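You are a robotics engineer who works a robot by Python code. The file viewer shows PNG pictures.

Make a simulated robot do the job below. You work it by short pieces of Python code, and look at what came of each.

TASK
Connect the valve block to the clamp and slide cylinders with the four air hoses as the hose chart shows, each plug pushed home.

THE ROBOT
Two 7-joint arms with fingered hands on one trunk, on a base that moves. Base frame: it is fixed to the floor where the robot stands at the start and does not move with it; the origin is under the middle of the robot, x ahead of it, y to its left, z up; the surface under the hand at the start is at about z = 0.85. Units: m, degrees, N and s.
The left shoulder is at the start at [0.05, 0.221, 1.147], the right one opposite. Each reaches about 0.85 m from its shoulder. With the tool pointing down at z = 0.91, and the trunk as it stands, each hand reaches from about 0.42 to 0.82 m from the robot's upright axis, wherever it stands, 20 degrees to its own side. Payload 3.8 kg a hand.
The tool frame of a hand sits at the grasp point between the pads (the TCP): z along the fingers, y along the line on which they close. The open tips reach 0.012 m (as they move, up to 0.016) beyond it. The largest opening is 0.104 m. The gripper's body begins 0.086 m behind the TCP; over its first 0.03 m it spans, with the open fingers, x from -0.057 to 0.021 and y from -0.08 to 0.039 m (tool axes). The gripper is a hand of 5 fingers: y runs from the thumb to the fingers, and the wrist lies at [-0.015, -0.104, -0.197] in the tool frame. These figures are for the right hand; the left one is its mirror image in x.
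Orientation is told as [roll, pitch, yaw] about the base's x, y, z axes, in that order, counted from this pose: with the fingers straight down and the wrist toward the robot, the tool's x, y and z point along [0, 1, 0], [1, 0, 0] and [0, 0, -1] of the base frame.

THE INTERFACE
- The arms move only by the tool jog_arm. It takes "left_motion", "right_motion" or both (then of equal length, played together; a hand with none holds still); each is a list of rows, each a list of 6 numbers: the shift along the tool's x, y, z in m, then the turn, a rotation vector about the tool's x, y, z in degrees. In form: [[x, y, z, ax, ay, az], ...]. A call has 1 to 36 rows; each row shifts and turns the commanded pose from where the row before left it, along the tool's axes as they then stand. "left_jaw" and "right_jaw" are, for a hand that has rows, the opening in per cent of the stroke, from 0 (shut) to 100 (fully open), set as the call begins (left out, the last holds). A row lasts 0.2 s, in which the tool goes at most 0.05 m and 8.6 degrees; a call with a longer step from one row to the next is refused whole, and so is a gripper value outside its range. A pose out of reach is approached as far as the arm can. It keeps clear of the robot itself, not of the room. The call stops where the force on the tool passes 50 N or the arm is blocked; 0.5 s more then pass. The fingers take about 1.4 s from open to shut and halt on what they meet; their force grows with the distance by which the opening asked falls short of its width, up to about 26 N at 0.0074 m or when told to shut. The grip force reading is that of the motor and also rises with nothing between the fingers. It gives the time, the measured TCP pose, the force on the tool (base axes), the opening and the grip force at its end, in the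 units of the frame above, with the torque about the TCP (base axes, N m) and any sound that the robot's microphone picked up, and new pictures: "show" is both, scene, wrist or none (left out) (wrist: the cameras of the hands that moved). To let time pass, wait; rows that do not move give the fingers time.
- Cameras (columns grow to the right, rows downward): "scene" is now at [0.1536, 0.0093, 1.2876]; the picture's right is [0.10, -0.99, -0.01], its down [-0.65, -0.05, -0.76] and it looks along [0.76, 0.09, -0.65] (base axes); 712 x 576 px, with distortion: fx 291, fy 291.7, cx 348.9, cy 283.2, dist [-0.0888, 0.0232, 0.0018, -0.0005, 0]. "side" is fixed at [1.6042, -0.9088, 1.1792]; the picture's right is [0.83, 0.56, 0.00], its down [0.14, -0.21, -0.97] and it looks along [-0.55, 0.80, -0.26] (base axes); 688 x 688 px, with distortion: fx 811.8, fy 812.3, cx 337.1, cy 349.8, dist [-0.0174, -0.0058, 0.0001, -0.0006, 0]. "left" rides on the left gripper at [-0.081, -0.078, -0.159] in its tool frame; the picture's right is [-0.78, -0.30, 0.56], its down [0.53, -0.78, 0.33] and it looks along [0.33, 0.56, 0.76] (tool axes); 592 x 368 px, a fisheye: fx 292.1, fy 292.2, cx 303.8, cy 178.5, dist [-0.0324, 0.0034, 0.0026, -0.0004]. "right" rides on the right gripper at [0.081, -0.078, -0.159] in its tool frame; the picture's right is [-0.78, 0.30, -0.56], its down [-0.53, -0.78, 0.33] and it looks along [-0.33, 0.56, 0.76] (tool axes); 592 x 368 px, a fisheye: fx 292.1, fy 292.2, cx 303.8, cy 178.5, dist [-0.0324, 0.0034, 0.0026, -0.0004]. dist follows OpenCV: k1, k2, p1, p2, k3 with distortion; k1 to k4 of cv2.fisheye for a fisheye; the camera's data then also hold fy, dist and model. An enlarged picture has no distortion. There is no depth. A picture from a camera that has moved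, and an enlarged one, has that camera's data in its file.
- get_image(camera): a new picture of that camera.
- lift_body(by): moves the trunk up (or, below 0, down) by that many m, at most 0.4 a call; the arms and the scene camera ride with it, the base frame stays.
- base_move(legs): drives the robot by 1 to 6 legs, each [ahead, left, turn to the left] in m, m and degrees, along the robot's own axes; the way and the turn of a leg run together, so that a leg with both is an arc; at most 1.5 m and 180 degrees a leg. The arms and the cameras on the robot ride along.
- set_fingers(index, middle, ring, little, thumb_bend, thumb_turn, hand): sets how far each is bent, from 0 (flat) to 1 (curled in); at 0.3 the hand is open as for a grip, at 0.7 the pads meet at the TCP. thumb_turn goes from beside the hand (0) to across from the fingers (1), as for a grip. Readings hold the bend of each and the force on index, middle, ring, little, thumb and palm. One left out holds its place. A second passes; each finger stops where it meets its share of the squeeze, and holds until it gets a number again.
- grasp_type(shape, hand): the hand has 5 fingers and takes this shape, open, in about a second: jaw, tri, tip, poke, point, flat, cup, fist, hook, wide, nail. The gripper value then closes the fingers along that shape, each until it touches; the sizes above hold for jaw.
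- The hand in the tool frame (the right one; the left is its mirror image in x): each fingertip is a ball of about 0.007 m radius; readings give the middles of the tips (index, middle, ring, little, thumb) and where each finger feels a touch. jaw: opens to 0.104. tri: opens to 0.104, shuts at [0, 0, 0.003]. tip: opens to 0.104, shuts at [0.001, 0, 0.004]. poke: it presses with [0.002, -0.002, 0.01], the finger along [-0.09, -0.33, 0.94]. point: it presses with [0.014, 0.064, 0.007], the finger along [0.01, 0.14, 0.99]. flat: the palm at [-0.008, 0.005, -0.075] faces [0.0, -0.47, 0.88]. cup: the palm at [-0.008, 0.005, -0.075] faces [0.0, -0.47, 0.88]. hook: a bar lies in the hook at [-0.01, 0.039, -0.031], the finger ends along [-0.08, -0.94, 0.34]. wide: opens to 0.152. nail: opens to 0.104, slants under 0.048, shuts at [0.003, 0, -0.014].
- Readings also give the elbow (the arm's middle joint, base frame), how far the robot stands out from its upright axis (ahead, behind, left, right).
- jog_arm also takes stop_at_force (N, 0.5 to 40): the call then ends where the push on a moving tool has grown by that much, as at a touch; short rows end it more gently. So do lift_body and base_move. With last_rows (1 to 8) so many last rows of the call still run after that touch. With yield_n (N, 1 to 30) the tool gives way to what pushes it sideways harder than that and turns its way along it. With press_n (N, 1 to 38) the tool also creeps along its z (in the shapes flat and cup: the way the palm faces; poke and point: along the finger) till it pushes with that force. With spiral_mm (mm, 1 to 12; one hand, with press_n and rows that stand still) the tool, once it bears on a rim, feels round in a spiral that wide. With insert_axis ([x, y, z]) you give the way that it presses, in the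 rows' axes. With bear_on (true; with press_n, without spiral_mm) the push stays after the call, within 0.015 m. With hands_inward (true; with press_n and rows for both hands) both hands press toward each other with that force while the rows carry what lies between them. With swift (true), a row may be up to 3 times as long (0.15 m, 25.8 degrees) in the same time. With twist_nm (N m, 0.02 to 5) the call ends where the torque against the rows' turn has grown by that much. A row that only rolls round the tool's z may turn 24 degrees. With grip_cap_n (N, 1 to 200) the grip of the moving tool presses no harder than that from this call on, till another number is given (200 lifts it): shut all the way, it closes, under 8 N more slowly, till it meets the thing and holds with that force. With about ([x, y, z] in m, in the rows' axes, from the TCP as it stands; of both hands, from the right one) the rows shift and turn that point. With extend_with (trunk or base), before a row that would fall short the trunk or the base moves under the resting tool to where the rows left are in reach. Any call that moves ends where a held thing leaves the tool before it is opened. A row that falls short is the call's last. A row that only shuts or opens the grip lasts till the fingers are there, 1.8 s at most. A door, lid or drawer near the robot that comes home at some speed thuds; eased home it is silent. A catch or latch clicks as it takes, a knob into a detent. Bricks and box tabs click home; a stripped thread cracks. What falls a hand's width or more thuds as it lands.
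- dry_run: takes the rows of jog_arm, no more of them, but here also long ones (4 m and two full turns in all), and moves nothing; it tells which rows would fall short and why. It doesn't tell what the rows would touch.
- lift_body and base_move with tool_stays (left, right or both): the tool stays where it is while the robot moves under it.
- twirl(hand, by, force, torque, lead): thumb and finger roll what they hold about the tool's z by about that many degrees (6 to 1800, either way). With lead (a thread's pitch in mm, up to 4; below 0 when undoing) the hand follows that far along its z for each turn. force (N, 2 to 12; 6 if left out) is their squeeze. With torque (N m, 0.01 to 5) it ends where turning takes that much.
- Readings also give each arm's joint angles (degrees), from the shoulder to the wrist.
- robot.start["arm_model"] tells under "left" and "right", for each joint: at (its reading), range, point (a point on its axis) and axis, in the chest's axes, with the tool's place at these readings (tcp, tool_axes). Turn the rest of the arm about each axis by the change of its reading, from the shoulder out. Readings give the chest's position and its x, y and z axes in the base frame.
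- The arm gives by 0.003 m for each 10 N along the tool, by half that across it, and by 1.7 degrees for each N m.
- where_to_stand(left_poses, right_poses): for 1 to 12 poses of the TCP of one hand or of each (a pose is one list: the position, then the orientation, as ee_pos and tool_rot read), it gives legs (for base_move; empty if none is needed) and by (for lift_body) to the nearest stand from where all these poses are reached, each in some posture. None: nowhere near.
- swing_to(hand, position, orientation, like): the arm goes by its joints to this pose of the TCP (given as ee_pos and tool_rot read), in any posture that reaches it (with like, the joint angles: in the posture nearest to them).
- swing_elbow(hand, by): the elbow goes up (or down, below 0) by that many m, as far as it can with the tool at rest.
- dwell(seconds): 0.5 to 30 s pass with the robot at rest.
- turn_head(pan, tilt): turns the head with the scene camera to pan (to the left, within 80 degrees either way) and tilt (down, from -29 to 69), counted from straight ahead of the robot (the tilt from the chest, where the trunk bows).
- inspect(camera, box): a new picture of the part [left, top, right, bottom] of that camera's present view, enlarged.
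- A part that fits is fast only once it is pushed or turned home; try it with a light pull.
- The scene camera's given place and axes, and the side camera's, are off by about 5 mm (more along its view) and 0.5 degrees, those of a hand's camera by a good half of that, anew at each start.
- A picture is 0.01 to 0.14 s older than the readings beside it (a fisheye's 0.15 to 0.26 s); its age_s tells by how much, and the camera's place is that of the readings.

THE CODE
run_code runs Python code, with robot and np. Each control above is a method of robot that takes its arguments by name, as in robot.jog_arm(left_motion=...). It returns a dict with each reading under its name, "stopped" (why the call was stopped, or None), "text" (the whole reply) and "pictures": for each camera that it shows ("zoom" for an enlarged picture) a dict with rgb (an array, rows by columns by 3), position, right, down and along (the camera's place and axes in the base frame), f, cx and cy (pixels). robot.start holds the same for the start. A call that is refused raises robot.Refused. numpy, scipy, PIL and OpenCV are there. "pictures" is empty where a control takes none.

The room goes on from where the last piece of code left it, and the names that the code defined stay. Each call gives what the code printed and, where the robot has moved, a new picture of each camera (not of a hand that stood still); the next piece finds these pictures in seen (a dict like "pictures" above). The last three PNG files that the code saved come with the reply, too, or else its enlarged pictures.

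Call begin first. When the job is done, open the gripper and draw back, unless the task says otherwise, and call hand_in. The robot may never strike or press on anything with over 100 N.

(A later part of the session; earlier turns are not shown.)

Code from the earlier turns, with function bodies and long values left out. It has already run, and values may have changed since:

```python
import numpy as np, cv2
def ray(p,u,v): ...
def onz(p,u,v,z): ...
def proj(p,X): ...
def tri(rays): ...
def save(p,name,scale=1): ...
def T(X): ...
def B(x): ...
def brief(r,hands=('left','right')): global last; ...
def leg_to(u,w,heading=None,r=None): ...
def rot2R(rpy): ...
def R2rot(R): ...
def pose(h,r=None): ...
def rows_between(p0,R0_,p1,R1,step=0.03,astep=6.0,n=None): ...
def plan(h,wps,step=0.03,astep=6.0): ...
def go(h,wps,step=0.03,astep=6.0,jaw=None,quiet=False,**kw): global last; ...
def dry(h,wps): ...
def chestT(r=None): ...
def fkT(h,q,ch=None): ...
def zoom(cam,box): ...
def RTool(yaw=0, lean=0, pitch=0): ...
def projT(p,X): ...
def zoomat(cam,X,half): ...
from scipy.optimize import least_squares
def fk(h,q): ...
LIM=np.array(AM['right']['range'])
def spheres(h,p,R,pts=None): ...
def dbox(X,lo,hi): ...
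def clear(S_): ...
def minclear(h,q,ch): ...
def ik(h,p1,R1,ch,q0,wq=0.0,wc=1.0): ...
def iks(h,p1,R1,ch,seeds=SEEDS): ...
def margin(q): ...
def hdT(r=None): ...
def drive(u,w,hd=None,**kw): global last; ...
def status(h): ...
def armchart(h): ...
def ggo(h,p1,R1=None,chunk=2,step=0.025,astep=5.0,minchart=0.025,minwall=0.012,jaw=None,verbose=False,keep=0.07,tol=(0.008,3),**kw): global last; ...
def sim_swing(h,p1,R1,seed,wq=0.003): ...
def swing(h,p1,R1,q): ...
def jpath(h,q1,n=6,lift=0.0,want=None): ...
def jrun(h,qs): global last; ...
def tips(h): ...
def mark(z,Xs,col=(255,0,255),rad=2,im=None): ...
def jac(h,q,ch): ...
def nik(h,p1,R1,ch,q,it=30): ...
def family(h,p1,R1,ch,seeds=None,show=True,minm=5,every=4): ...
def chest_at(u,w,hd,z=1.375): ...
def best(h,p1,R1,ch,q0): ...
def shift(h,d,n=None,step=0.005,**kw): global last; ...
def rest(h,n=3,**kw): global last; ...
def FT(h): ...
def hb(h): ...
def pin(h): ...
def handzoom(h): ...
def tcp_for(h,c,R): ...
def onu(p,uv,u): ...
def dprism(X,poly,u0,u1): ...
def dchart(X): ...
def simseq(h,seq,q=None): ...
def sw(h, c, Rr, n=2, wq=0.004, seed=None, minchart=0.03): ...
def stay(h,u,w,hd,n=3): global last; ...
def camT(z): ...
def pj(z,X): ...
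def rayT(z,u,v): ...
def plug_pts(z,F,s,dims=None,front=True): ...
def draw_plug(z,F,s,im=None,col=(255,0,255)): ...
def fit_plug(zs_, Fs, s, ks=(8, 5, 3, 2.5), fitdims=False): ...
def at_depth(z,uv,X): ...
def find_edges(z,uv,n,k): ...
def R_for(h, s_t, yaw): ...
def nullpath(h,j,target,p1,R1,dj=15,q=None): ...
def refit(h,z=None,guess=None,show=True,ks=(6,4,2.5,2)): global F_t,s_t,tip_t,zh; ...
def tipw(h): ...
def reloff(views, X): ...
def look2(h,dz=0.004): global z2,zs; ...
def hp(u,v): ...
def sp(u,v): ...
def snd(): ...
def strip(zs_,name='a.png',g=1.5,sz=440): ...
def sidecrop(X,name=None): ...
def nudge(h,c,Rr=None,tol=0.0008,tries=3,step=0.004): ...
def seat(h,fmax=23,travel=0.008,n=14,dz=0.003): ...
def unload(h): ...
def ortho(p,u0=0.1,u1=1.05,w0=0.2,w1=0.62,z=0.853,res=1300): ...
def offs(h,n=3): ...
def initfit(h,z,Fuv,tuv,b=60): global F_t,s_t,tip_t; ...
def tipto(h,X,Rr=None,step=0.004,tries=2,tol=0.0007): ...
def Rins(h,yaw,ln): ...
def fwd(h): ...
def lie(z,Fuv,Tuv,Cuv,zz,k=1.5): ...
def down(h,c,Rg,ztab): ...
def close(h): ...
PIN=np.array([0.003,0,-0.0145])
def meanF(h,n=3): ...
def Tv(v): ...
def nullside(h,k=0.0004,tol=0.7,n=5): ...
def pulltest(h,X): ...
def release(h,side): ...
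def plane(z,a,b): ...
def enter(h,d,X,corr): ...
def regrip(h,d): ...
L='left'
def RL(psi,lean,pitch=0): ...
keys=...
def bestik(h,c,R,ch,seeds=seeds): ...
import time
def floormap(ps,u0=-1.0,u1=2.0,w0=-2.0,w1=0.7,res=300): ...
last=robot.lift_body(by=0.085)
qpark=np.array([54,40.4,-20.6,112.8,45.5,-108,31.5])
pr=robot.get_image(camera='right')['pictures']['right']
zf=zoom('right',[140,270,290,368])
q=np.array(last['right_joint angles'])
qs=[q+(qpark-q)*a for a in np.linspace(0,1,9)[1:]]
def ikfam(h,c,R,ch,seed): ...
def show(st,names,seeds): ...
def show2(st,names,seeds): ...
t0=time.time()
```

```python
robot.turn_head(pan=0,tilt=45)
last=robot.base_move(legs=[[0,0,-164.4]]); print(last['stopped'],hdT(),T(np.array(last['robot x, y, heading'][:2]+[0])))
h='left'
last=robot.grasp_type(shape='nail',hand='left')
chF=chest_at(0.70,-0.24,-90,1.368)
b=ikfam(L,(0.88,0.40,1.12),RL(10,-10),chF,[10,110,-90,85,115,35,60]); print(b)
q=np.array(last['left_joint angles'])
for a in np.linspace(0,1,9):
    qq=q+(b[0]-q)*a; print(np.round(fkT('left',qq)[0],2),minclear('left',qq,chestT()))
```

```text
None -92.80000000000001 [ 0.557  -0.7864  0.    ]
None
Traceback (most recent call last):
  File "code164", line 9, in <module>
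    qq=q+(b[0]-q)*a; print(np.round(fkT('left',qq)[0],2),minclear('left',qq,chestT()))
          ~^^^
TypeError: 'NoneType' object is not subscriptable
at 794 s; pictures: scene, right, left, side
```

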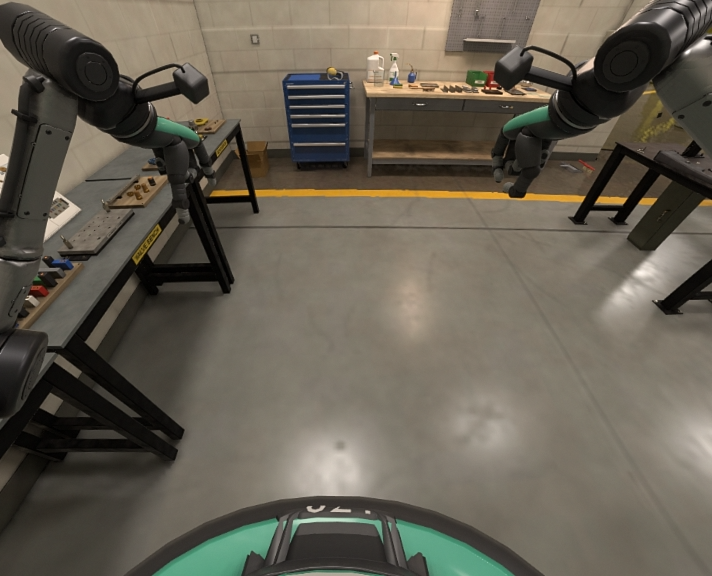

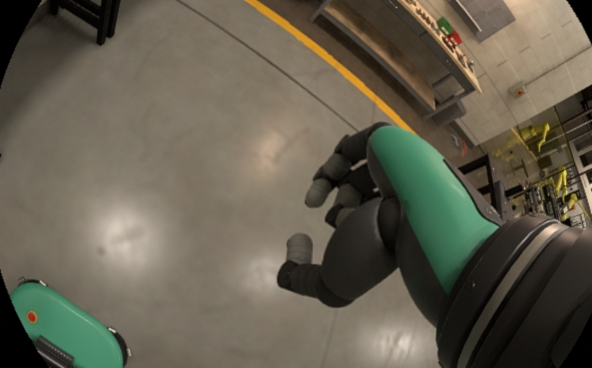

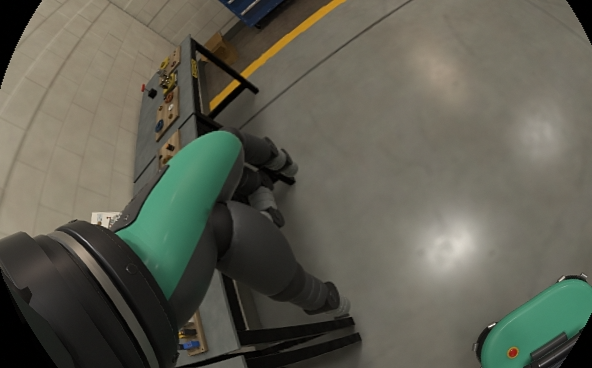

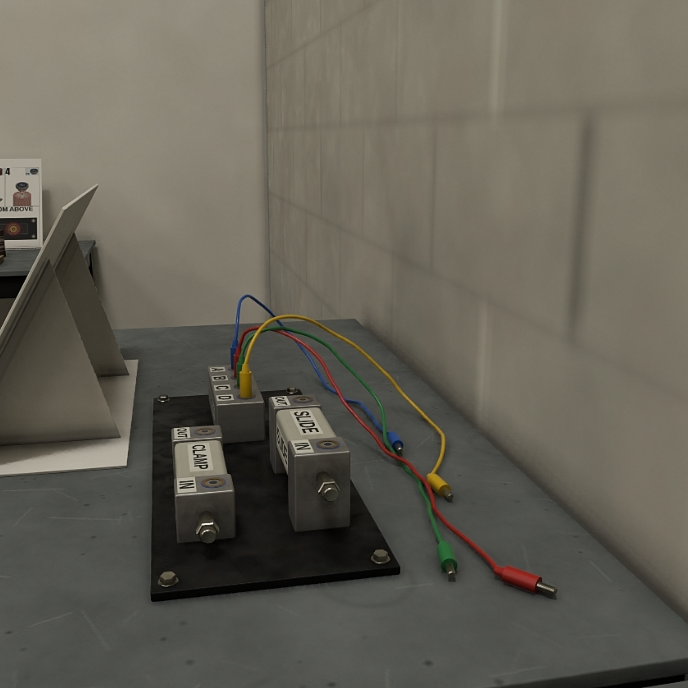

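```python
def pinq(h,q,ch):
    o=fkT(h,q,ch); P=PIN*np.array([1 if h=='right' else -1,1,1]); return o[0]+o[1]@P, o[1]
def wplan(h,q0,q1,ch,n=6,via=None,lift=0.0,verbose=True):
    c0,_=pinq(h,q0,ch); c1,_=pinq(h,q1,ch); qs=[]
    for a in np.linspace(0,1,n+1)[1:]:
        qi=q0+(q1-q0)*a
        c=c0+(c1-c0)*a+np.array([0,0,lift*4*a*(1-a)])
        if via is not None: c=c+np.array(via)*4*a*(1-a)
        def f(x):
            qq=qi.copy(); qq[:4]=x
            return np.r_[(pinq(h,qq,ch)[0]-c)*1000,(x-qi[:4])*0.05]
        r=least_squares(f,np.clip(qi[:4],LIM[:4,0]+1,LIM[:4,1]-1),bounds=(LIM[:4,0],LIM[:4,1]))
        qq=qi.copy(); qq[:4]=r.x; qs.append(qq)
        if verbose:
            cc,R=pinq(h,qq,ch); m=minclear(h,qq,ch)
            print('   ',np.round(qq),np.round(cc,3),'z',np.round(R[:,2],2),'y',np.round(R[:,1],2),{x:m[x] for x in ('chart','wall','slide','valve','table')})
    return qs
for c,R,s in [((0.90,0.42,1.10),RL(-15,-15),[20,100,-70,85,30,-30,150]),((0.955,0.52,0.90),RL(-30,-26),[20,85,-70,67,34,-43,159]),((0.955,0.52,0.858),RL(-30,-26),[20,85,-70,67,34,-43,159])]:
    for cz in (1.368,1.33,1.30):
        ch=chest_at(0.70,-0.24,-88,cz)
        r1=ik(L,tcp_for(L,np.array(c),R),R,ch,np.array(s,float),0.002,0.0); print(c,cz,np.round(r1[0]),round(r1[1],3),minclear(L,r1[0],ch))
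```

```text
(0.9, 0.42, 1.1) 1.368 [ 39. 123. -77. 118.  50. -53. 135.] 0.0 {'chart': 0.234, 'wall': 0.143, 'table': 0.255, 'valve': 0.301, 'slide': 0.182, 'clamp': 0.221, 'card': 0.261}
(0.9, 0.42, 1.1) 1.33 [ 61. 126. -84. 120.  52. -64. 121.] 0.003 {'chart': 0.201, 'wall': 0.143, 'table': 0.255, 'valve': 0.301, 'slide': 0.182, 'clamp': 0.221, 'card': 0.261}
(0.9, 0.42, 1.1) 1.3 [ 72. 128. -85. 121.  54. -70. 114.] 0.002 {'chart': 0.162, 'wall': 0.143, 'table': 0.255, 'valve': 0.301, 'slide': 0.182, 'clamp': 0.221, 'card': 0.261}
(0.955, 0.52, 0.9) 1.368 [ -2.  77. -40.  66.  32. -46. 152.] 0.006 {'chart': 0.119, 'wall': 0.049, 'table': 0.047, 'valve': 0.277, 'slide': 0.047, 'clamp': 0.123, 'card': 0.175}
(0.955, 0.52, 0.9) 1.33 [-18.  84. -25.  74.  36. -48. 153.] 0.022 {'chart': 0.12, 'wall': 0.049, 'table': 0.047, 'valve': 0.277, 'slide': 0.047, 'clamp': 0.123, 'card': 0.175}
(0.955, 0.52, 0.9) 1.3 [  62.   93. -107.   80.   39.  -48.  155.] 0.005 {'chart': 0.124, 'wall': 0.049, 'table': 0.047, 'valve': 0.277, 'slide': 0.047, 'clamp': 0.123, 'card': 0.175}
(0.955, 0.52, 0.858) 1.368 [  5.  68. -43.  55.  27. -43. 149.] 0.017 {'chart': 0.083, 'wall': 0.049, 'table': 0.005, 'valve': 0.256, 'slide': 0.02, 'clamp': 0.093, 'card': 0.175}
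(0.955, 0.52, 0.858) 1.33 [ -0.  76. -42.  66.  31. -46. 152.] 0.022 {'chart': 0.087, 'wall': 0.049, 'table': 0.005, 'valve': 0.254, 'slide': 0.02, 'clamp': 0.093, 'card': 0.175}
(0.955, 0.52, 0.858) 1.3 [-15.  82. -27.  73.  34. -47. 153.] 0.022 {'chart': 0.088, 'wall': 0.049, 'table': 0.005, 'valve': 0.252, 'slide': 0.02, 'clamp': 0.093, 'card': 0.175}
at 794 s; pictures: none, as the robot has not moved
```

```python
qh=np.array([39.,123,-77,118,50,-53,135])
q=np.array(last['left_joint angles']); ch=chestT()
qs=[q+(qh-q)*a for a in np.linspace(0,1,8)[1:]]
for qq in qs: print(np.round(fkT('left',qq)[0],2),minclear('left',qq,ch))
if min(min(minclear('left',qq,ch).values()) for qq in qs)>0.1:
    jrun('left',qs)
    rest('left',6,left_jaw=20); hb('left')
```

```text
[ 1.07 -0.53  1.24] {'chart': 0.466, 'wall': 0.887, 'table': 0.468, 'valve': 0.694, 'slide': 0.721, 'clamp': 0.647, 'card': 0.732}
[ 1.07 -0.48  1.2 ] {'chart': 0.44, 'wall': 0.85, 'table': 0.464, 'valve': 0.669, 'slide': 0.699, 'clamp': 0.628, 'card': 0.729}
[ 1.05 -0.42  1.16] {'chart': 0.428, 'wall': 0.822, 'table': 0.474, 'valve': 0.659, 'slide': 0.69, 'clamp': 0.623, 'card': 0.684}
[ 1.02 -0.35  1.12] {'chart': 0.432, 'wall': 0.806, 'table': 0.428, 'valve': 0.665, 'slide': 0.697, 'clamp': 0.631, 'card': 0.632}
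[ 0.96 -0.28  1.09] {'chart': 0.446, 'wall': 0.801, 'table': 0.362, 'valve': 0.659, 'slide': 0.632, 'clamp': 0.552, 'card': 0.585}
[ 0.89 -0.21  1.08] {'chart': 0.352, 'wall': 0.77, 'table': 0.311, 'valve': 0.571, 'slide': 0.568, 'clamp': 0.489, 'card': 0.552}
[ 0.81 -0.14  1.09] {'chart': 0.275, 'wall': 0.707, 'table': 0.286, 'valve': 0.501, 'slide': 0.509, 'clamp': 0.434, 'card': 0.559}
  t 797.1 None [55.6, 56.0, -36.4, 112.1, 49.3, -95.6, 48.7] dq 9 0.463 0.869
  t 798.2 None [47.7, 61.8, -35.3, 113.1, 44.5, -92.9, 59.4] dq 0 0.441 0.851
  t 799.3 None [43.9, 73.6, -40.8, 114.3, 45.5, -85.8, 73.8] dq 3 0.426 0.823
  t 800.5 None [41.5, 86.4, -49.4, 115.1, 46.6, -76.7, 89.5] dq 3 0.432 0.807
  t 801.6 None [36.1, 99.1, -54.6, 116.0, 48.2, -68.0, 105.6] dq 6 0.446 0.802
  t 802.7 None [42.2, 110.3, -70.7, 116.9, 47.8, -60.8, 120.4] dq 2 0.351 0.77
  t 803.9 None [39.3, 122.9, -77.1, 118.1, 50.1, -53.0, 134.7] dq 0 0.279 0.709
t 803.9 stopped None
  left T [ 0.8119 -0.1463  1.0911] rot [-15.6, 0.6, 56.4] F [0.8, -0.9, 0.5] op 0.0913 gf 0.0 q [39.3, 122.9, -77.1, 118.1, 50.1, -53.0, 134.7] elbT [ 0.5082 -0.3021  1.4819]
  base T [ 0.5571 -0.7863] -46.1 chest [ 0.5265 -0.7817  1.3742] trunk [-0.442, 0.014]
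t 806.7 None [ 0.8113 -0.1464  1.0913] F [ 0.3 -0.5  1.2] op 0.0212 gf 0.1 ff [0.1, 0.0, 0.0, 0.1, 0.1, 0.0] tips [-0.0029, 0.0185, -0.0136] [-0.0019, -0.0184, -0.014] touch None
at 807 s; pictures: scene, left, side
```

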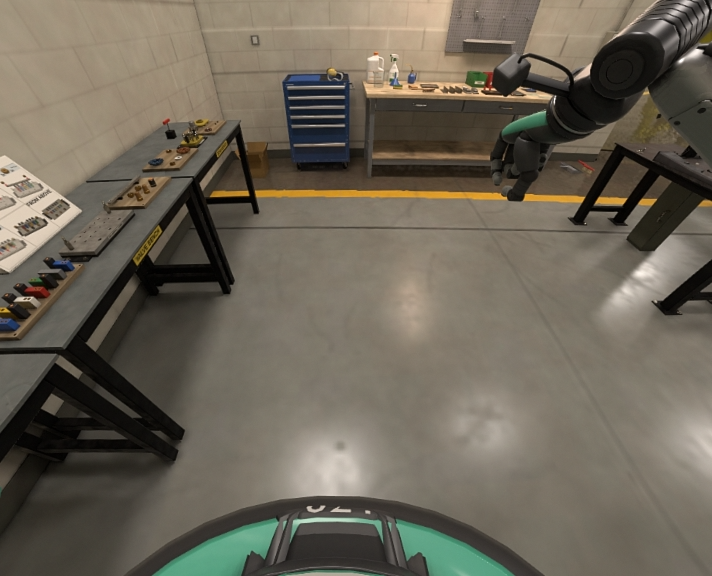

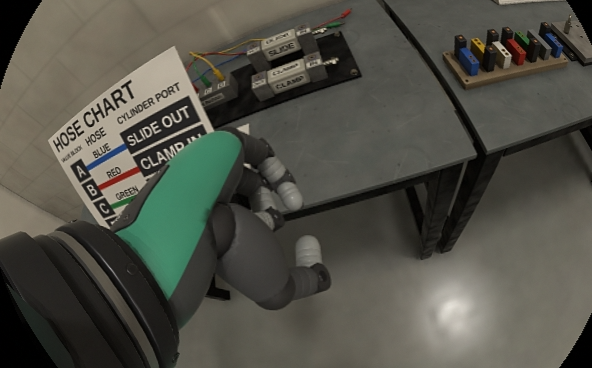

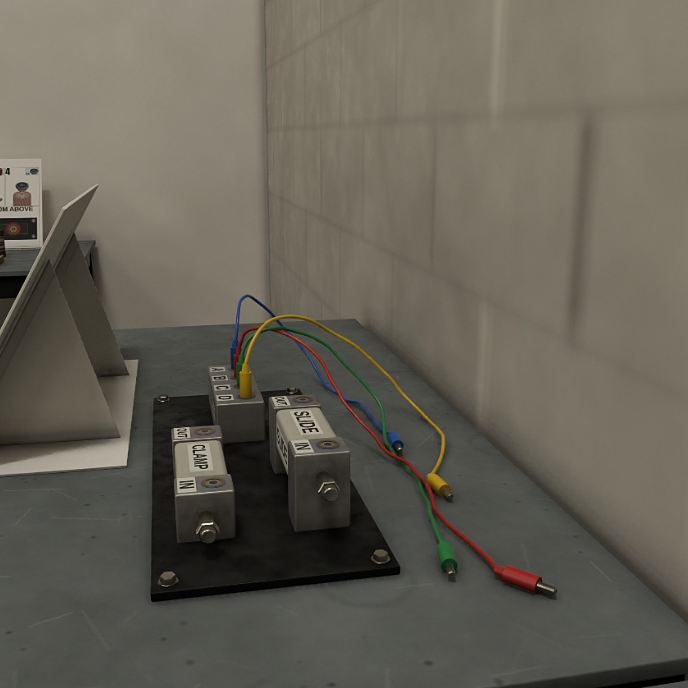

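```python
drive(0.68,-0.42,-89); print(status('left'),hdT(),last['stands out'])
drive(0.69,-0.24,-89); print(last['stopped'],status('left'),hdT())
r=robot.get_image(camera='left'); pr=r['pictures']['left']; save(pr['rgb'],'r.png',2)
```

```text
t 810.3 stopped None
  left T [0.8939 0.2364 1.0897] rot [-15.6, 0.7, 60.1] F [0.6, 0.0, -0.6] op 0.0212 gf 0.0 q [39.3, 122.8, -77.1, 118.0, 50.1, -53.1, 134.7] elbT [0.6016 0.0624 1.482 ]
  right T [ 1.177  -0.646   1.3028] rot [0.0, -1.5, -41.8] F [0.5, -0.7, 0.2] op 0.0207 gf 0.0 q [67.2, 56.2, -41.3, 112.8, 60.2, -94.3, 41.3] elbT [ 0.8721 -0.8697  1.3261]
  base T [ 0.6773 -0.4183] -41.7 chest [ 0.6509 -0.4186  1.3718] trunk [-0.443, 0.013]
{'chart': 0.171, 'wall': 0.327, 'table': 0.259, 'valve': 0.3, 'slide': 0.218, 'clamp': 0.212, 'card': 0.302} -88.30000000000001 [0.551, 0.36, 0.709, 0.532]
t 812.9 stopped None
  left T [0.9192 0.4093 1.0922] rot [-15.7, 0.5, 59.4] F [-0.2, 0.3, -0.7] op 0.0212 gf 0.1 q [39.3, 122.8, -77.1, 118.0, 50.1, -53.1, 134.7] elbT [0.6248 0.2404 1.4818]
  right T [ 1.1871 -0.4794  1.3017] rot [0.1, -1.7, -42.9] F [0.0, -0.3, 0.1] op 0.0207 gf 0.1 q [67.2, 56.2, -41.3, 112.8, 60.2, -94.3, 41.3] elbT [ 0.8792 -0.6925  1.3219]
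  base T [ 0.693 -0.242] -43.1 chest [ 0.6644 -0.2419  1.373 ] trunk [-0.443, 0.013]
None {'chart': 0.242, 'wall': 0.154, 'table': 0.261, 'valve': 0.316, 'slide': 0.188, 'clamp': 0.227, 'card': 0.254} -89.7
at 813 s; pictures: scene, right, left, side, r.png
```

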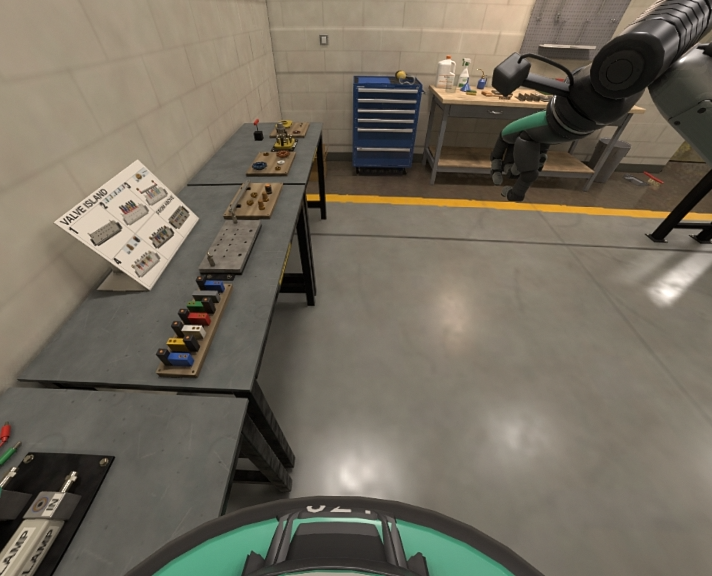

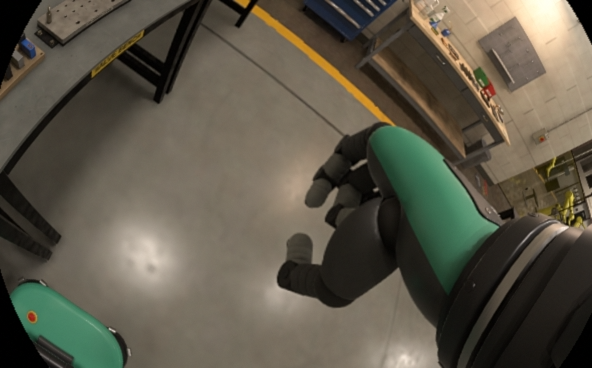

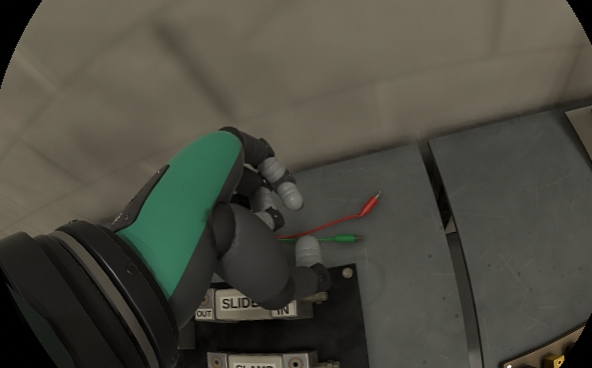

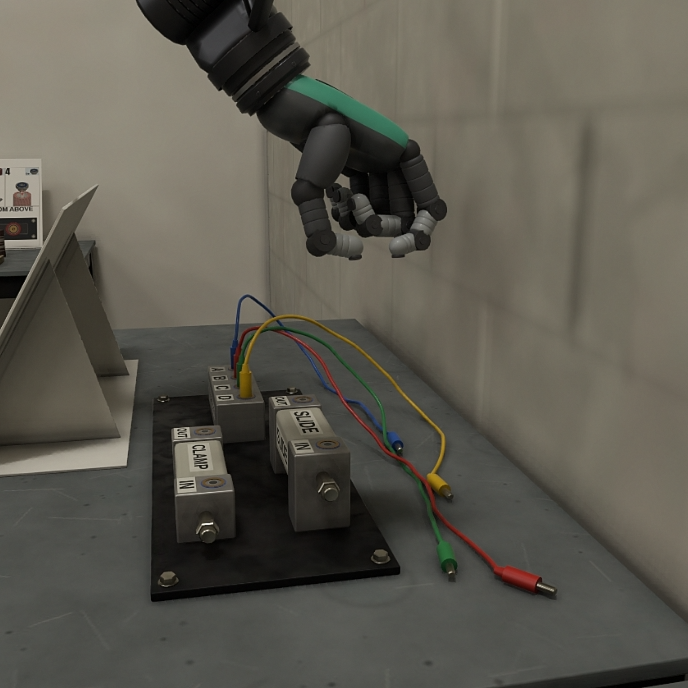

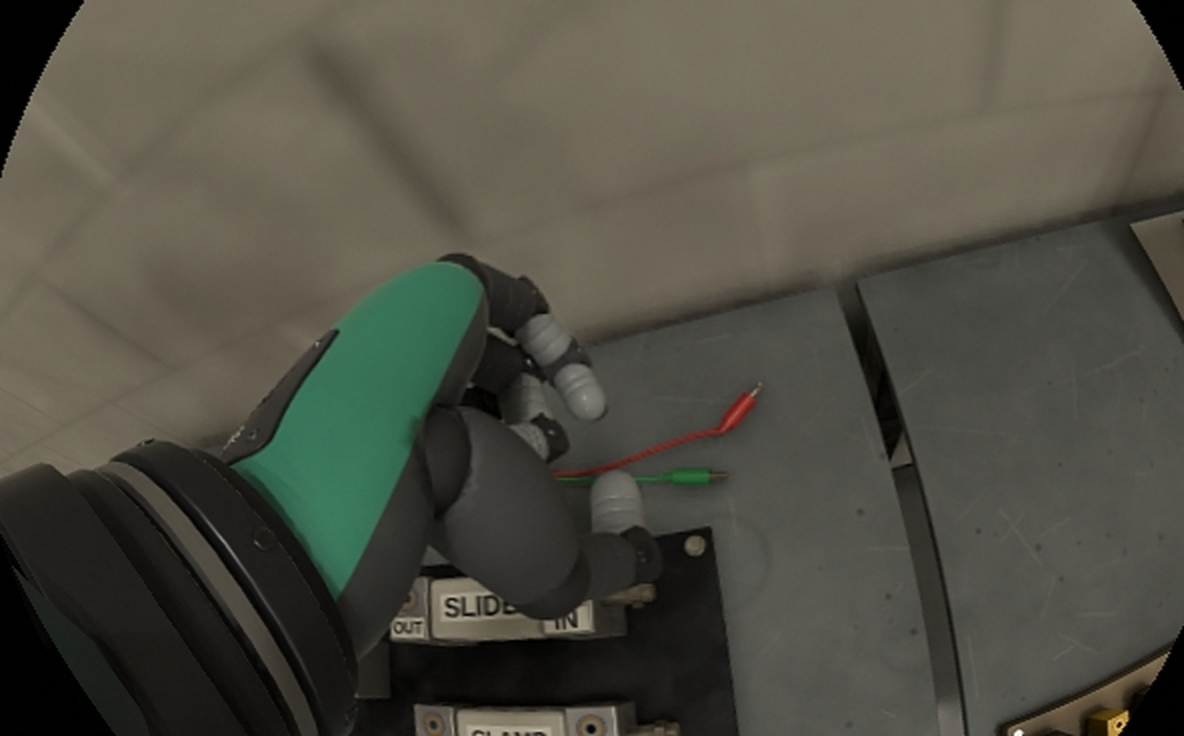

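```python
o=ortho(pr,0.75,1.07,0.38,0.63,0.8555,3000); save(o,'o.png',1)
zr=zoomat('left',np.array([0.955,0.52,0.8555]),30); save(zr['rgb'],'zh.png',1.5)
q=np.array(last['left_joint angles'])
for cz in (1.37,1.32):
  ch=chest_at(0.693,-0.242,-89.7,cz)
  for psi in (-30,-42):
    for ln in (-5,-20):
        R=RL(psi,ln); r1=ik(L,tcp_for(L,np.array([0.955,0.52,0.858]),R),R,ch,np.array([30,85,-80,67,34,-43,150.]),0.004,0.0); print(cz,psi,ln,np.round(r1[0]),round(r1[1],3),minclear(L,r1[0],ch))
```

```text
1.37 -30 -5 [ 32.  62. -72.  34.  59. -51. 114.] 0.002 {'chart': 0.118, 'wall': 0.044, 'table': 0.016, 'valve': 0.295, 'slide': 0.061, 'clamp': 0.14, 'card': 0.121}
1.37 -30 -20 [ 28.  71. -79.  50.  46. -40. 146.] 0.0 {'chart': 0.121, 'wall': 0.047, 'table': 0.01, 'valve': 0.279, 'slide': 0.032, 'clamp': 0.109, 'card': 0.159}
1.37 -42 -5 [ 40.  50. -75.  11.  66. -54. 110.] 2.049 {'chart': 0.137, 'wall': 0.047, 'table': 0.017, 'valve': 0.292, 'slide': 0.063, 'clamp': 0.145, 'card': 0.117}
1.37 -42 -20 [ 30.  66. -76.  44.  51. -49. 146.] 0.001 {'chart': 0.116, 'wall': 0.051, 'table': 0.01, 'valve': 0.278, 'slide': 0.042, 'clamp': 0.115, 'card': 0.148}
1.32 -30 -5 [ 34.  75. -75.  52.  60. -56. 120.] 0.001 {'chart': 0.108, 'wall': 0.044, 'table': 0.016, 'valve': 0.295, 'slide': 0.061, 'clamp': 0.14, 'card': 0.121}
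1.32 -30 -20 [ 29.  81. -78.  64.  46. -45. 147.] 0.0 {'chart': 0.114, 'wall': 0.047, 'table': 0.01, 'valve': 0.276, 'slide': 0.032, 'clamp': 0.109, 'card': 0.159}
1.32 -42 -5 [ 37.  69. -71.  43.  61. -64. 122.] 0.001 {'chart': 0.107, 'wall': 0.046, 'table': 0.016, 'valve': 0.289, 'slide': 0.065, 'clamp': 0.147, 'card': 0.115}
1.32 -42 -20 [ 28.  77. -71.  60.  50. -55. 148.] 0.001 {'chart': 0.104, 'wall': 0.051, 'table': 0.01, 'valve': 0.278, 'slide': 0.042, 'clamp': 0.115, 'card': 0.148}
at 813 s; pictures: o.png, zh.png
```

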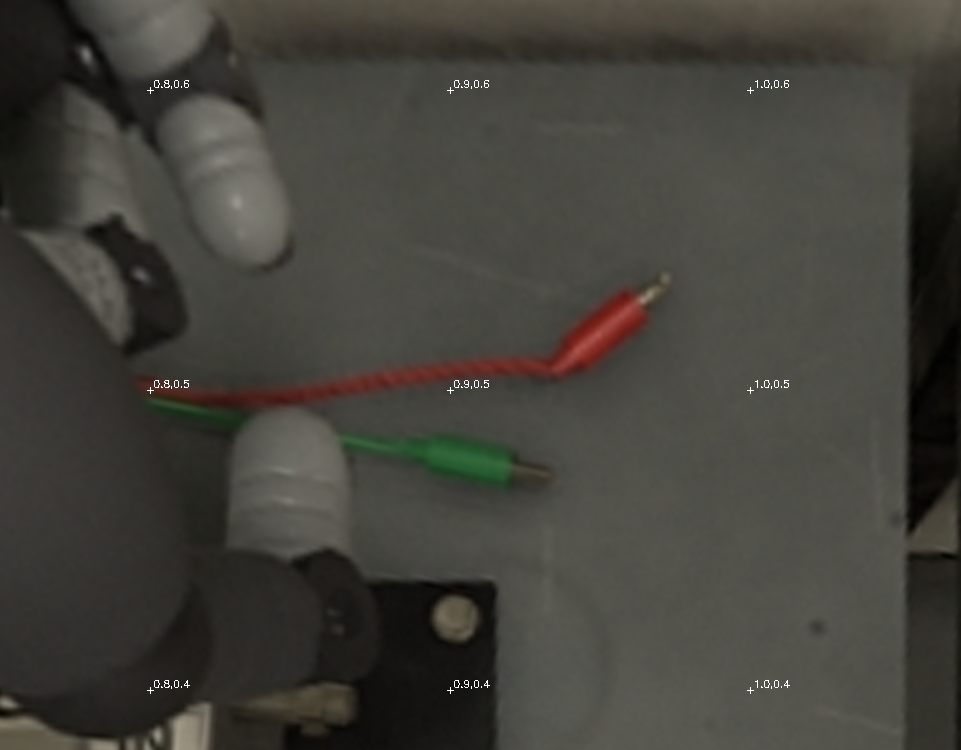

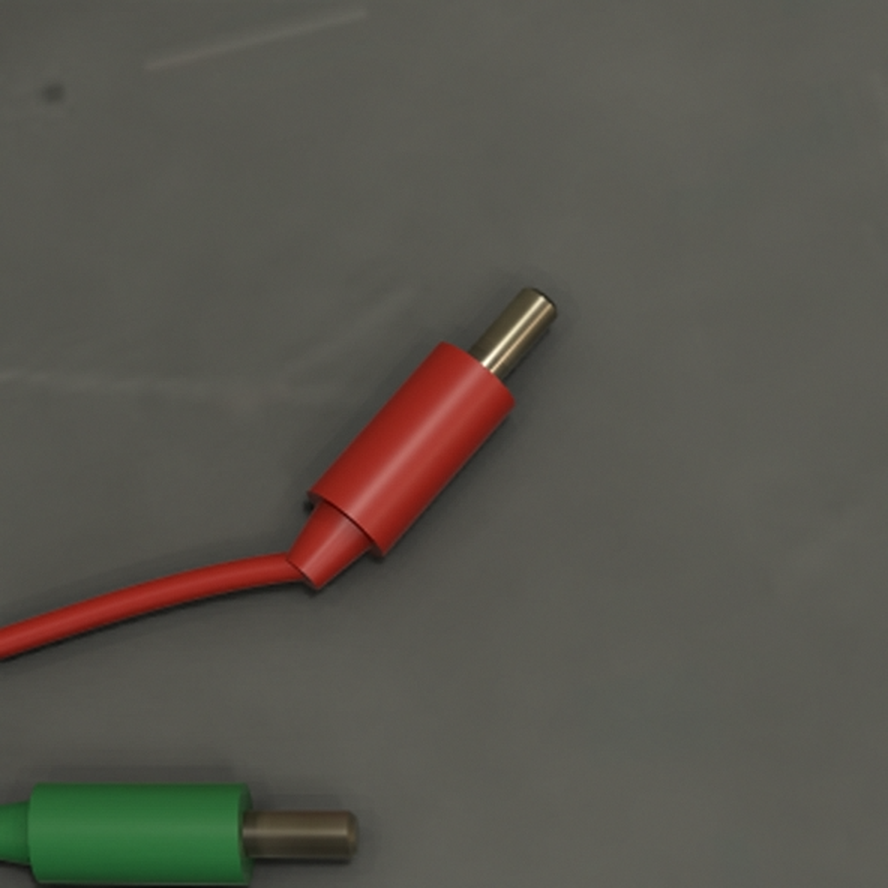

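```python
h='left'
F,ax,yaw=lie(zr,(479,372),(541,298),(302,575),0.8555)
psi=-np.degrees(np.arctan2(ax[1],ax[0])); print(psi)
last=robot.lift_body(by=-0.06); hb(h); print(status(h))
Rg=RL(psi,-15)
c=F-ax*0.015
sw(h,np.array([0.935,0.48,0.98]),RL(-28,-15),2)
sw(h,c+np.array([0,0,0.04]),Rg,2); hb(h); print(pin(h),status(h))
z=handzoom(h); save(z['rgb'],'zh.png',1.5)
```

```text
F [0.9628 0.5274 0.8555] ax [0.7768 0.6297 0.    ] yaw -141.0 stem 0.0131 L 0.0492
-39.03093260706461
t 814.2 None [0.9182 0.4108 1.0315] F [0.2 0.1 0.3] op 0.0212 gf 0.1 ff [0.0, 0.1, 0.0, 0.1, 0.0, 0.0] tips [-0.0029, 0.0185, -0.0136] [-0.0019, -0.0184, -0.014] touch None
{'chart': 0.198, 'wall': 0.152, 'table': 0.201, 'valve': 0.277, 'slide': 0.127, 'clamp': 0.17, 'card': 0.226}
  t 815.1 None [37.8, 114.5, -76.9, 107.3, 51.4, -55.4, 138.1] dq 0 0.185 0.119
  t 816.2 None [37.0, 104.9, -76.5, 94.4, 53.5, -58.0, 139.2] dq 0 0.166 0.085
t 816.2 stopped None
  left T [0.9354 0.4812 0.9648] rot [-15.1, 0.0, 74.6] F [-0.7, -0.4, 0.4] op 0.0212 gf 0.1 q [37.0, 104.9, -76.5, 94.4, 53.5, -58.0, 139.2] elbT [0.6792 0.2687 1.3554]
  base T [ 0.6931 -0.242 ] -43.1 chest [ 0.6674 -0.2409  1.3134] trunk [-0.383, 0.073]
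  t 817.2 None [36.0, 95.4, -76.7, 82.3, 54.5, -58.6, 140.5] dq 0 0.147 0.068
  t 818.2 None [35.4, 85.0, -76.4, 67.8, 55.5, -58.4, 140.3] dq 1 0.124 0.051
t 818.2 stopped None
  left T [0.952  0.5185 0.8803] rot [-15.3, -0.1, 85.5] F [-0.5, 0.5, 0.2] op 0.0212 gf 0.0 q [35.4, 85.0, -76.4, 67.8, 55.5, -58.4, 140.3] elbT [0.7395 0.2694 1.2717]
  base T [ 0.6931 -0.242 ] -43.1 chest [ 0.6674 -0.241   1.3135] trunk [-0.383, 0.073]
t 818.2 None [0.952  0.5185 0.8803] F [-0.7  0.   0.2] op 0.0212 gf 0.0 ff [0.0, 0.0, 0.1, 0.0, 0.1, 0.1] tips [-0.0029, 0.0185, -0.0136] [-0.0019, -0.0184, -0.014] touch None
[0.9513 0.5179 0.8951] {'chart': 0.124, 'wall': 0.051, 'table': 0.05, 'valve': 0.282, 'slide': 0.058, 'clamp': 0.141, 'card': 0.143}
at 818 s; pictures: scene, right, left, side, zh.png
```

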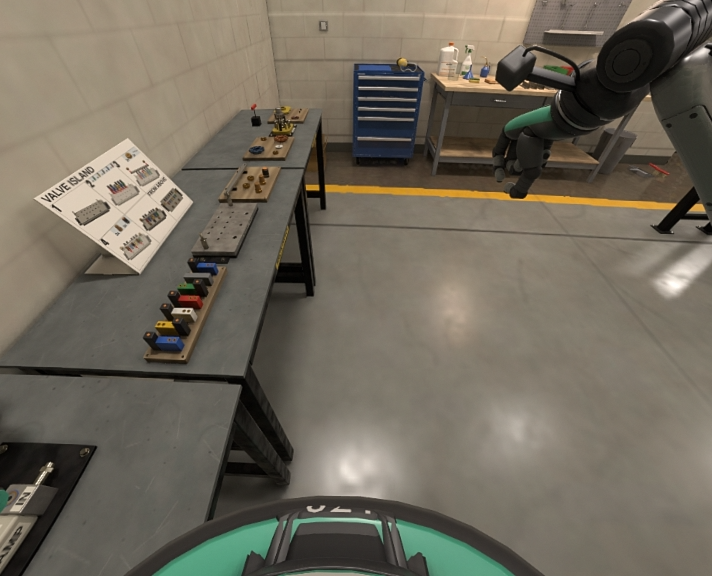

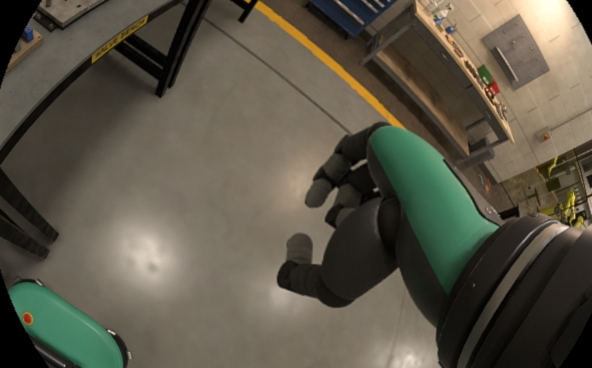

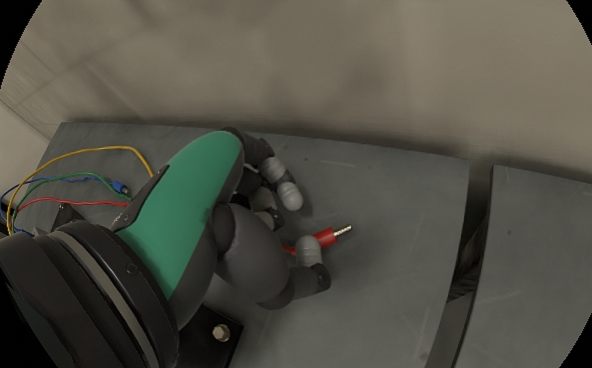

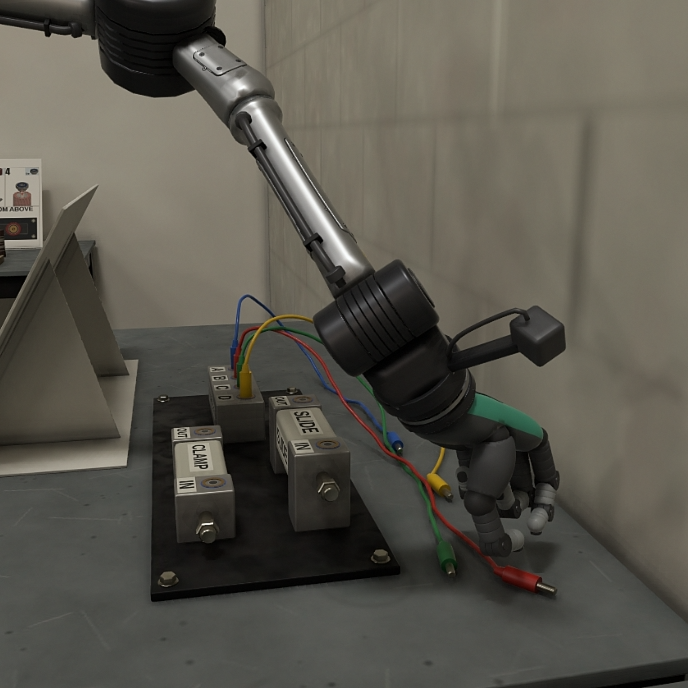

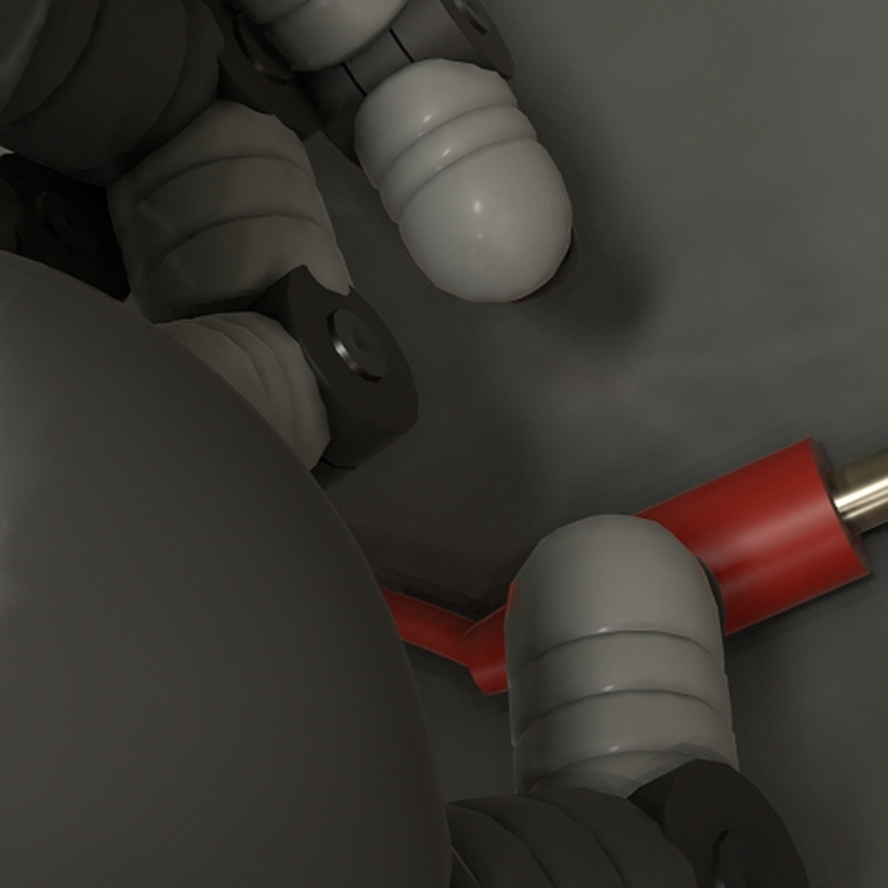

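```python
def handzoom(h):
    return zoom(h,[253,175,353,275] if h=='right' else [256,178,356,278])
Ff=T(onz(z,840/1.5,506/1.5,0.8555)); Cc=T(onz(z,475/1.5,663/1.5,0.8555)); ax=Ff-Cc; print(np.linalg.norm(ax)); ax/=np.linalg.norm(ax)
psi=-np.degrees(np.arctan2(ax[1],ax[0])); print(Ff,psi)
Rg=RL(psi,-15)
down(h,Ff-ax*0.015,Rg,0.849); print(last['left_joint angles'])
za=handzoom(h); zs=zoomat('side',pin(h)+np.array([0,0,0.01]),70)
strip([za,zs])
```

```text
0.03527015095137918
[0.9615 0.5274 0.8555] -38.00656403882185
above [0.9495 0.5181 0.8674]
t 824.5 stopped in row 8 (left hand): the force on the tool changed by as much as was asked; the commanded pose now lies on the row's line, as far along as the tool got [0.952  0.5179 0.8436] F [0.  0.1 1.2] op 0.0213 gf 0.0 ff [0.0, 0.0, 0.0, 0.0, 1.3, 0.0] tips [-0.0029, 0.0185, -0.0136] [-0.0019, -0.0184, -0.014] touch [None, None, None, None, [0.0025, -0.0206, -0.0064]]
[0.9513 0.5173 0.8584] [0.0039 0.1414 1.2   ]
[33.1, 79.4, -77.1, 61.2, 54.5, -54.4, 140.8]
at 825 s; pictures: scene, left, side, a.png
```

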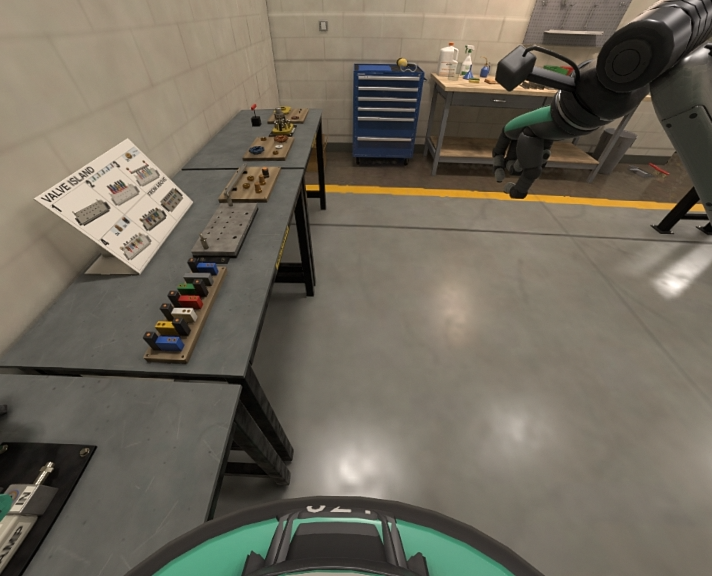

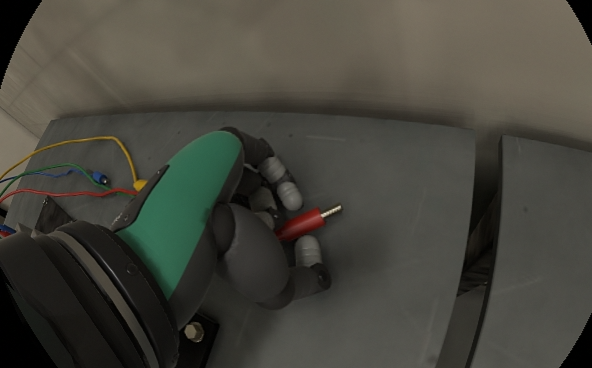

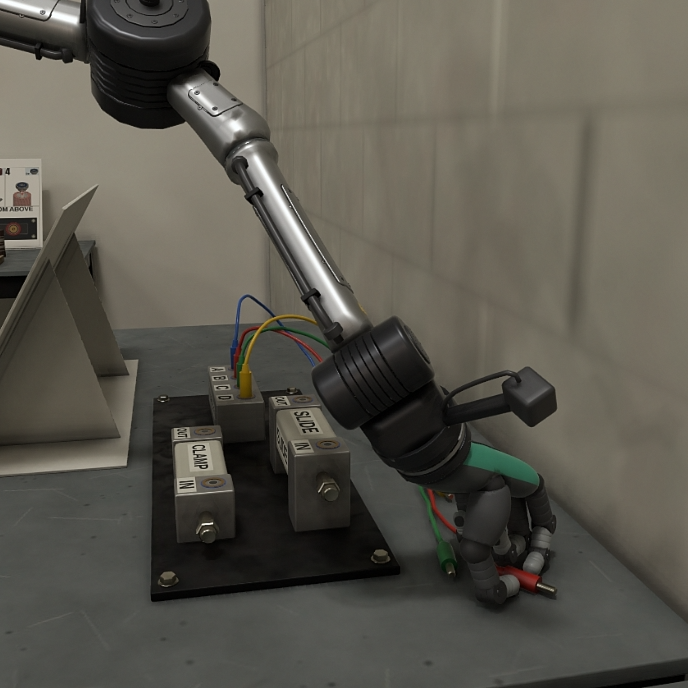

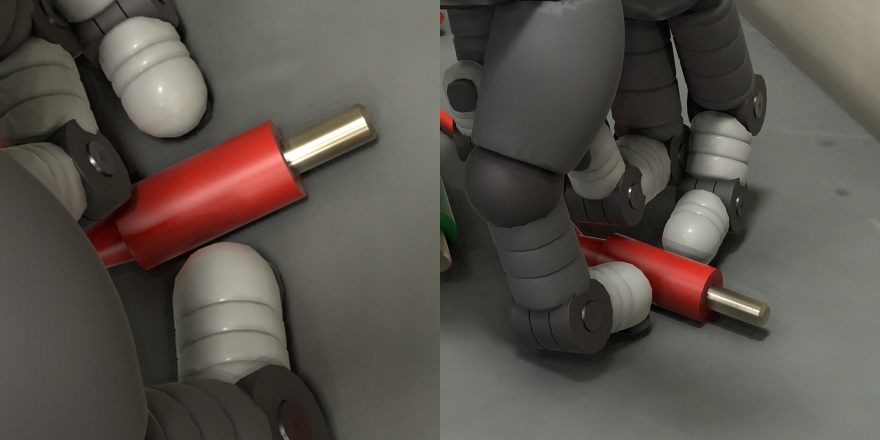

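```python
close(h)
za=handzoom(h)
shift(h,np.array([0,0,0.024]),n=6); hb(h)
sw(h,np.array([0.935,0.49,0.97]),RL(-28,-15),2)
sw(h,np.array([0.915,0.44,1.06]),RL(-12,-12),2); hb(h)
zb=handzoom(h)
zs=zoomat('side',np.array([0.72,0.42,0.96]),170)
strip([zb,zs],sz=680)
```

```text
t 827.7 None [0.9523 0.517  0.8426] F [-0.4 -0.3  3.3] op 0.0082 gf 10.0 ff [10.6, 0.1, 0.1, 0.0, 8.9, 0.0] tips [-0.0044, 0.0098, -0.0142] [-0.0037, -0.0137, -0.0158] touch [[-0.0023, 0.0073, -0.0135], None, None, None, [-0.0033, -0.0071, -0.0148]]
[0.9516 0.5163 0.8574]
t 829.2 None [0.9511 0.5183 0.8654] F [-0.1 -0.1 -0.2] op 0.0076 gf 9.8 ff [7.8, 0.0, 0.0, 0.0, 7.6, 0.2] tips [-0.0028, 0.0102, -0.0143] [-0.0037, -0.0137, -0.0158] touch [[-0.0032, 0.0054, -0.0138], None, None, None, [-0.0028, -0.0077, -0.0138]]
  t 830.3 None [33.2, 93.7, -75.4, 80.2, 53.4, -56.9, 141.3] dq 1 0.143 0.064
  t 831.2 None [33.5, 103.2, -74.7, 91.1, 54.0, -56.0, 138.8] dq 1 0.164 0.076
t 831.2 stopped None
  left T [0.9358 0.4902 0.9556] rot [-15.1, 0.0, 74.6] F [-0.3, -1.1, -0.2] op 0.0076 gf 10.2 q [33.5, 103.2, -74.7, 91.1, 54.0, -56.0, 138.8] elbT [0.6902 0.2726 1.3503]
  base T [ 0.693 -0.242] -43.1 chest [ 0.6675 -0.2411  1.3134] trunk [-0.384, 0.073]
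  t 832.6 None [34.2, 113.8, -74.0, 102.8, 55.1, -53.8, 133.3] dq 0 0.186 0.098
  t 834.0 None [39.9, 123.3, -75.0, 112.4, 57.0, -52.9, 123.8] dq 0 0.198 0.122
t 834.0 stopped None
  left T [0.9156 0.4405 1.0447] rot [-12.1, 0.1, 58.6] F [0.3, 0.8, 0.6] op 0.0076 gf 10.0 q [39.9, 123.3, -75.0, 112.4, 57.0, -52.9, 123.8] elbT [0.6229 0.2377 1.4244]
  base T [ 0.6931 -0.242 ] -43.1 chest [ 0.6673 -0.2413  1.3127] trunk [-0.384, 0.073]
t 834.0 None [0.9156 0.4405 1.0447] F [-0.3  0.8  0.6] op 0.0076 gf 10.0 ff [8.9, 0.1, 0.1, 0.0, 8.4, 0.1] tips [-0.0045, 0.0088, -0.0143] [-0.003, -0.0128, -0.0156] touch [[-0.0029, 0.0043, -0.0143], None, None, None, [-0.0025, -0.0078, -0.0138]]
at 834 s; pictures: scene, left, side, a.png
```

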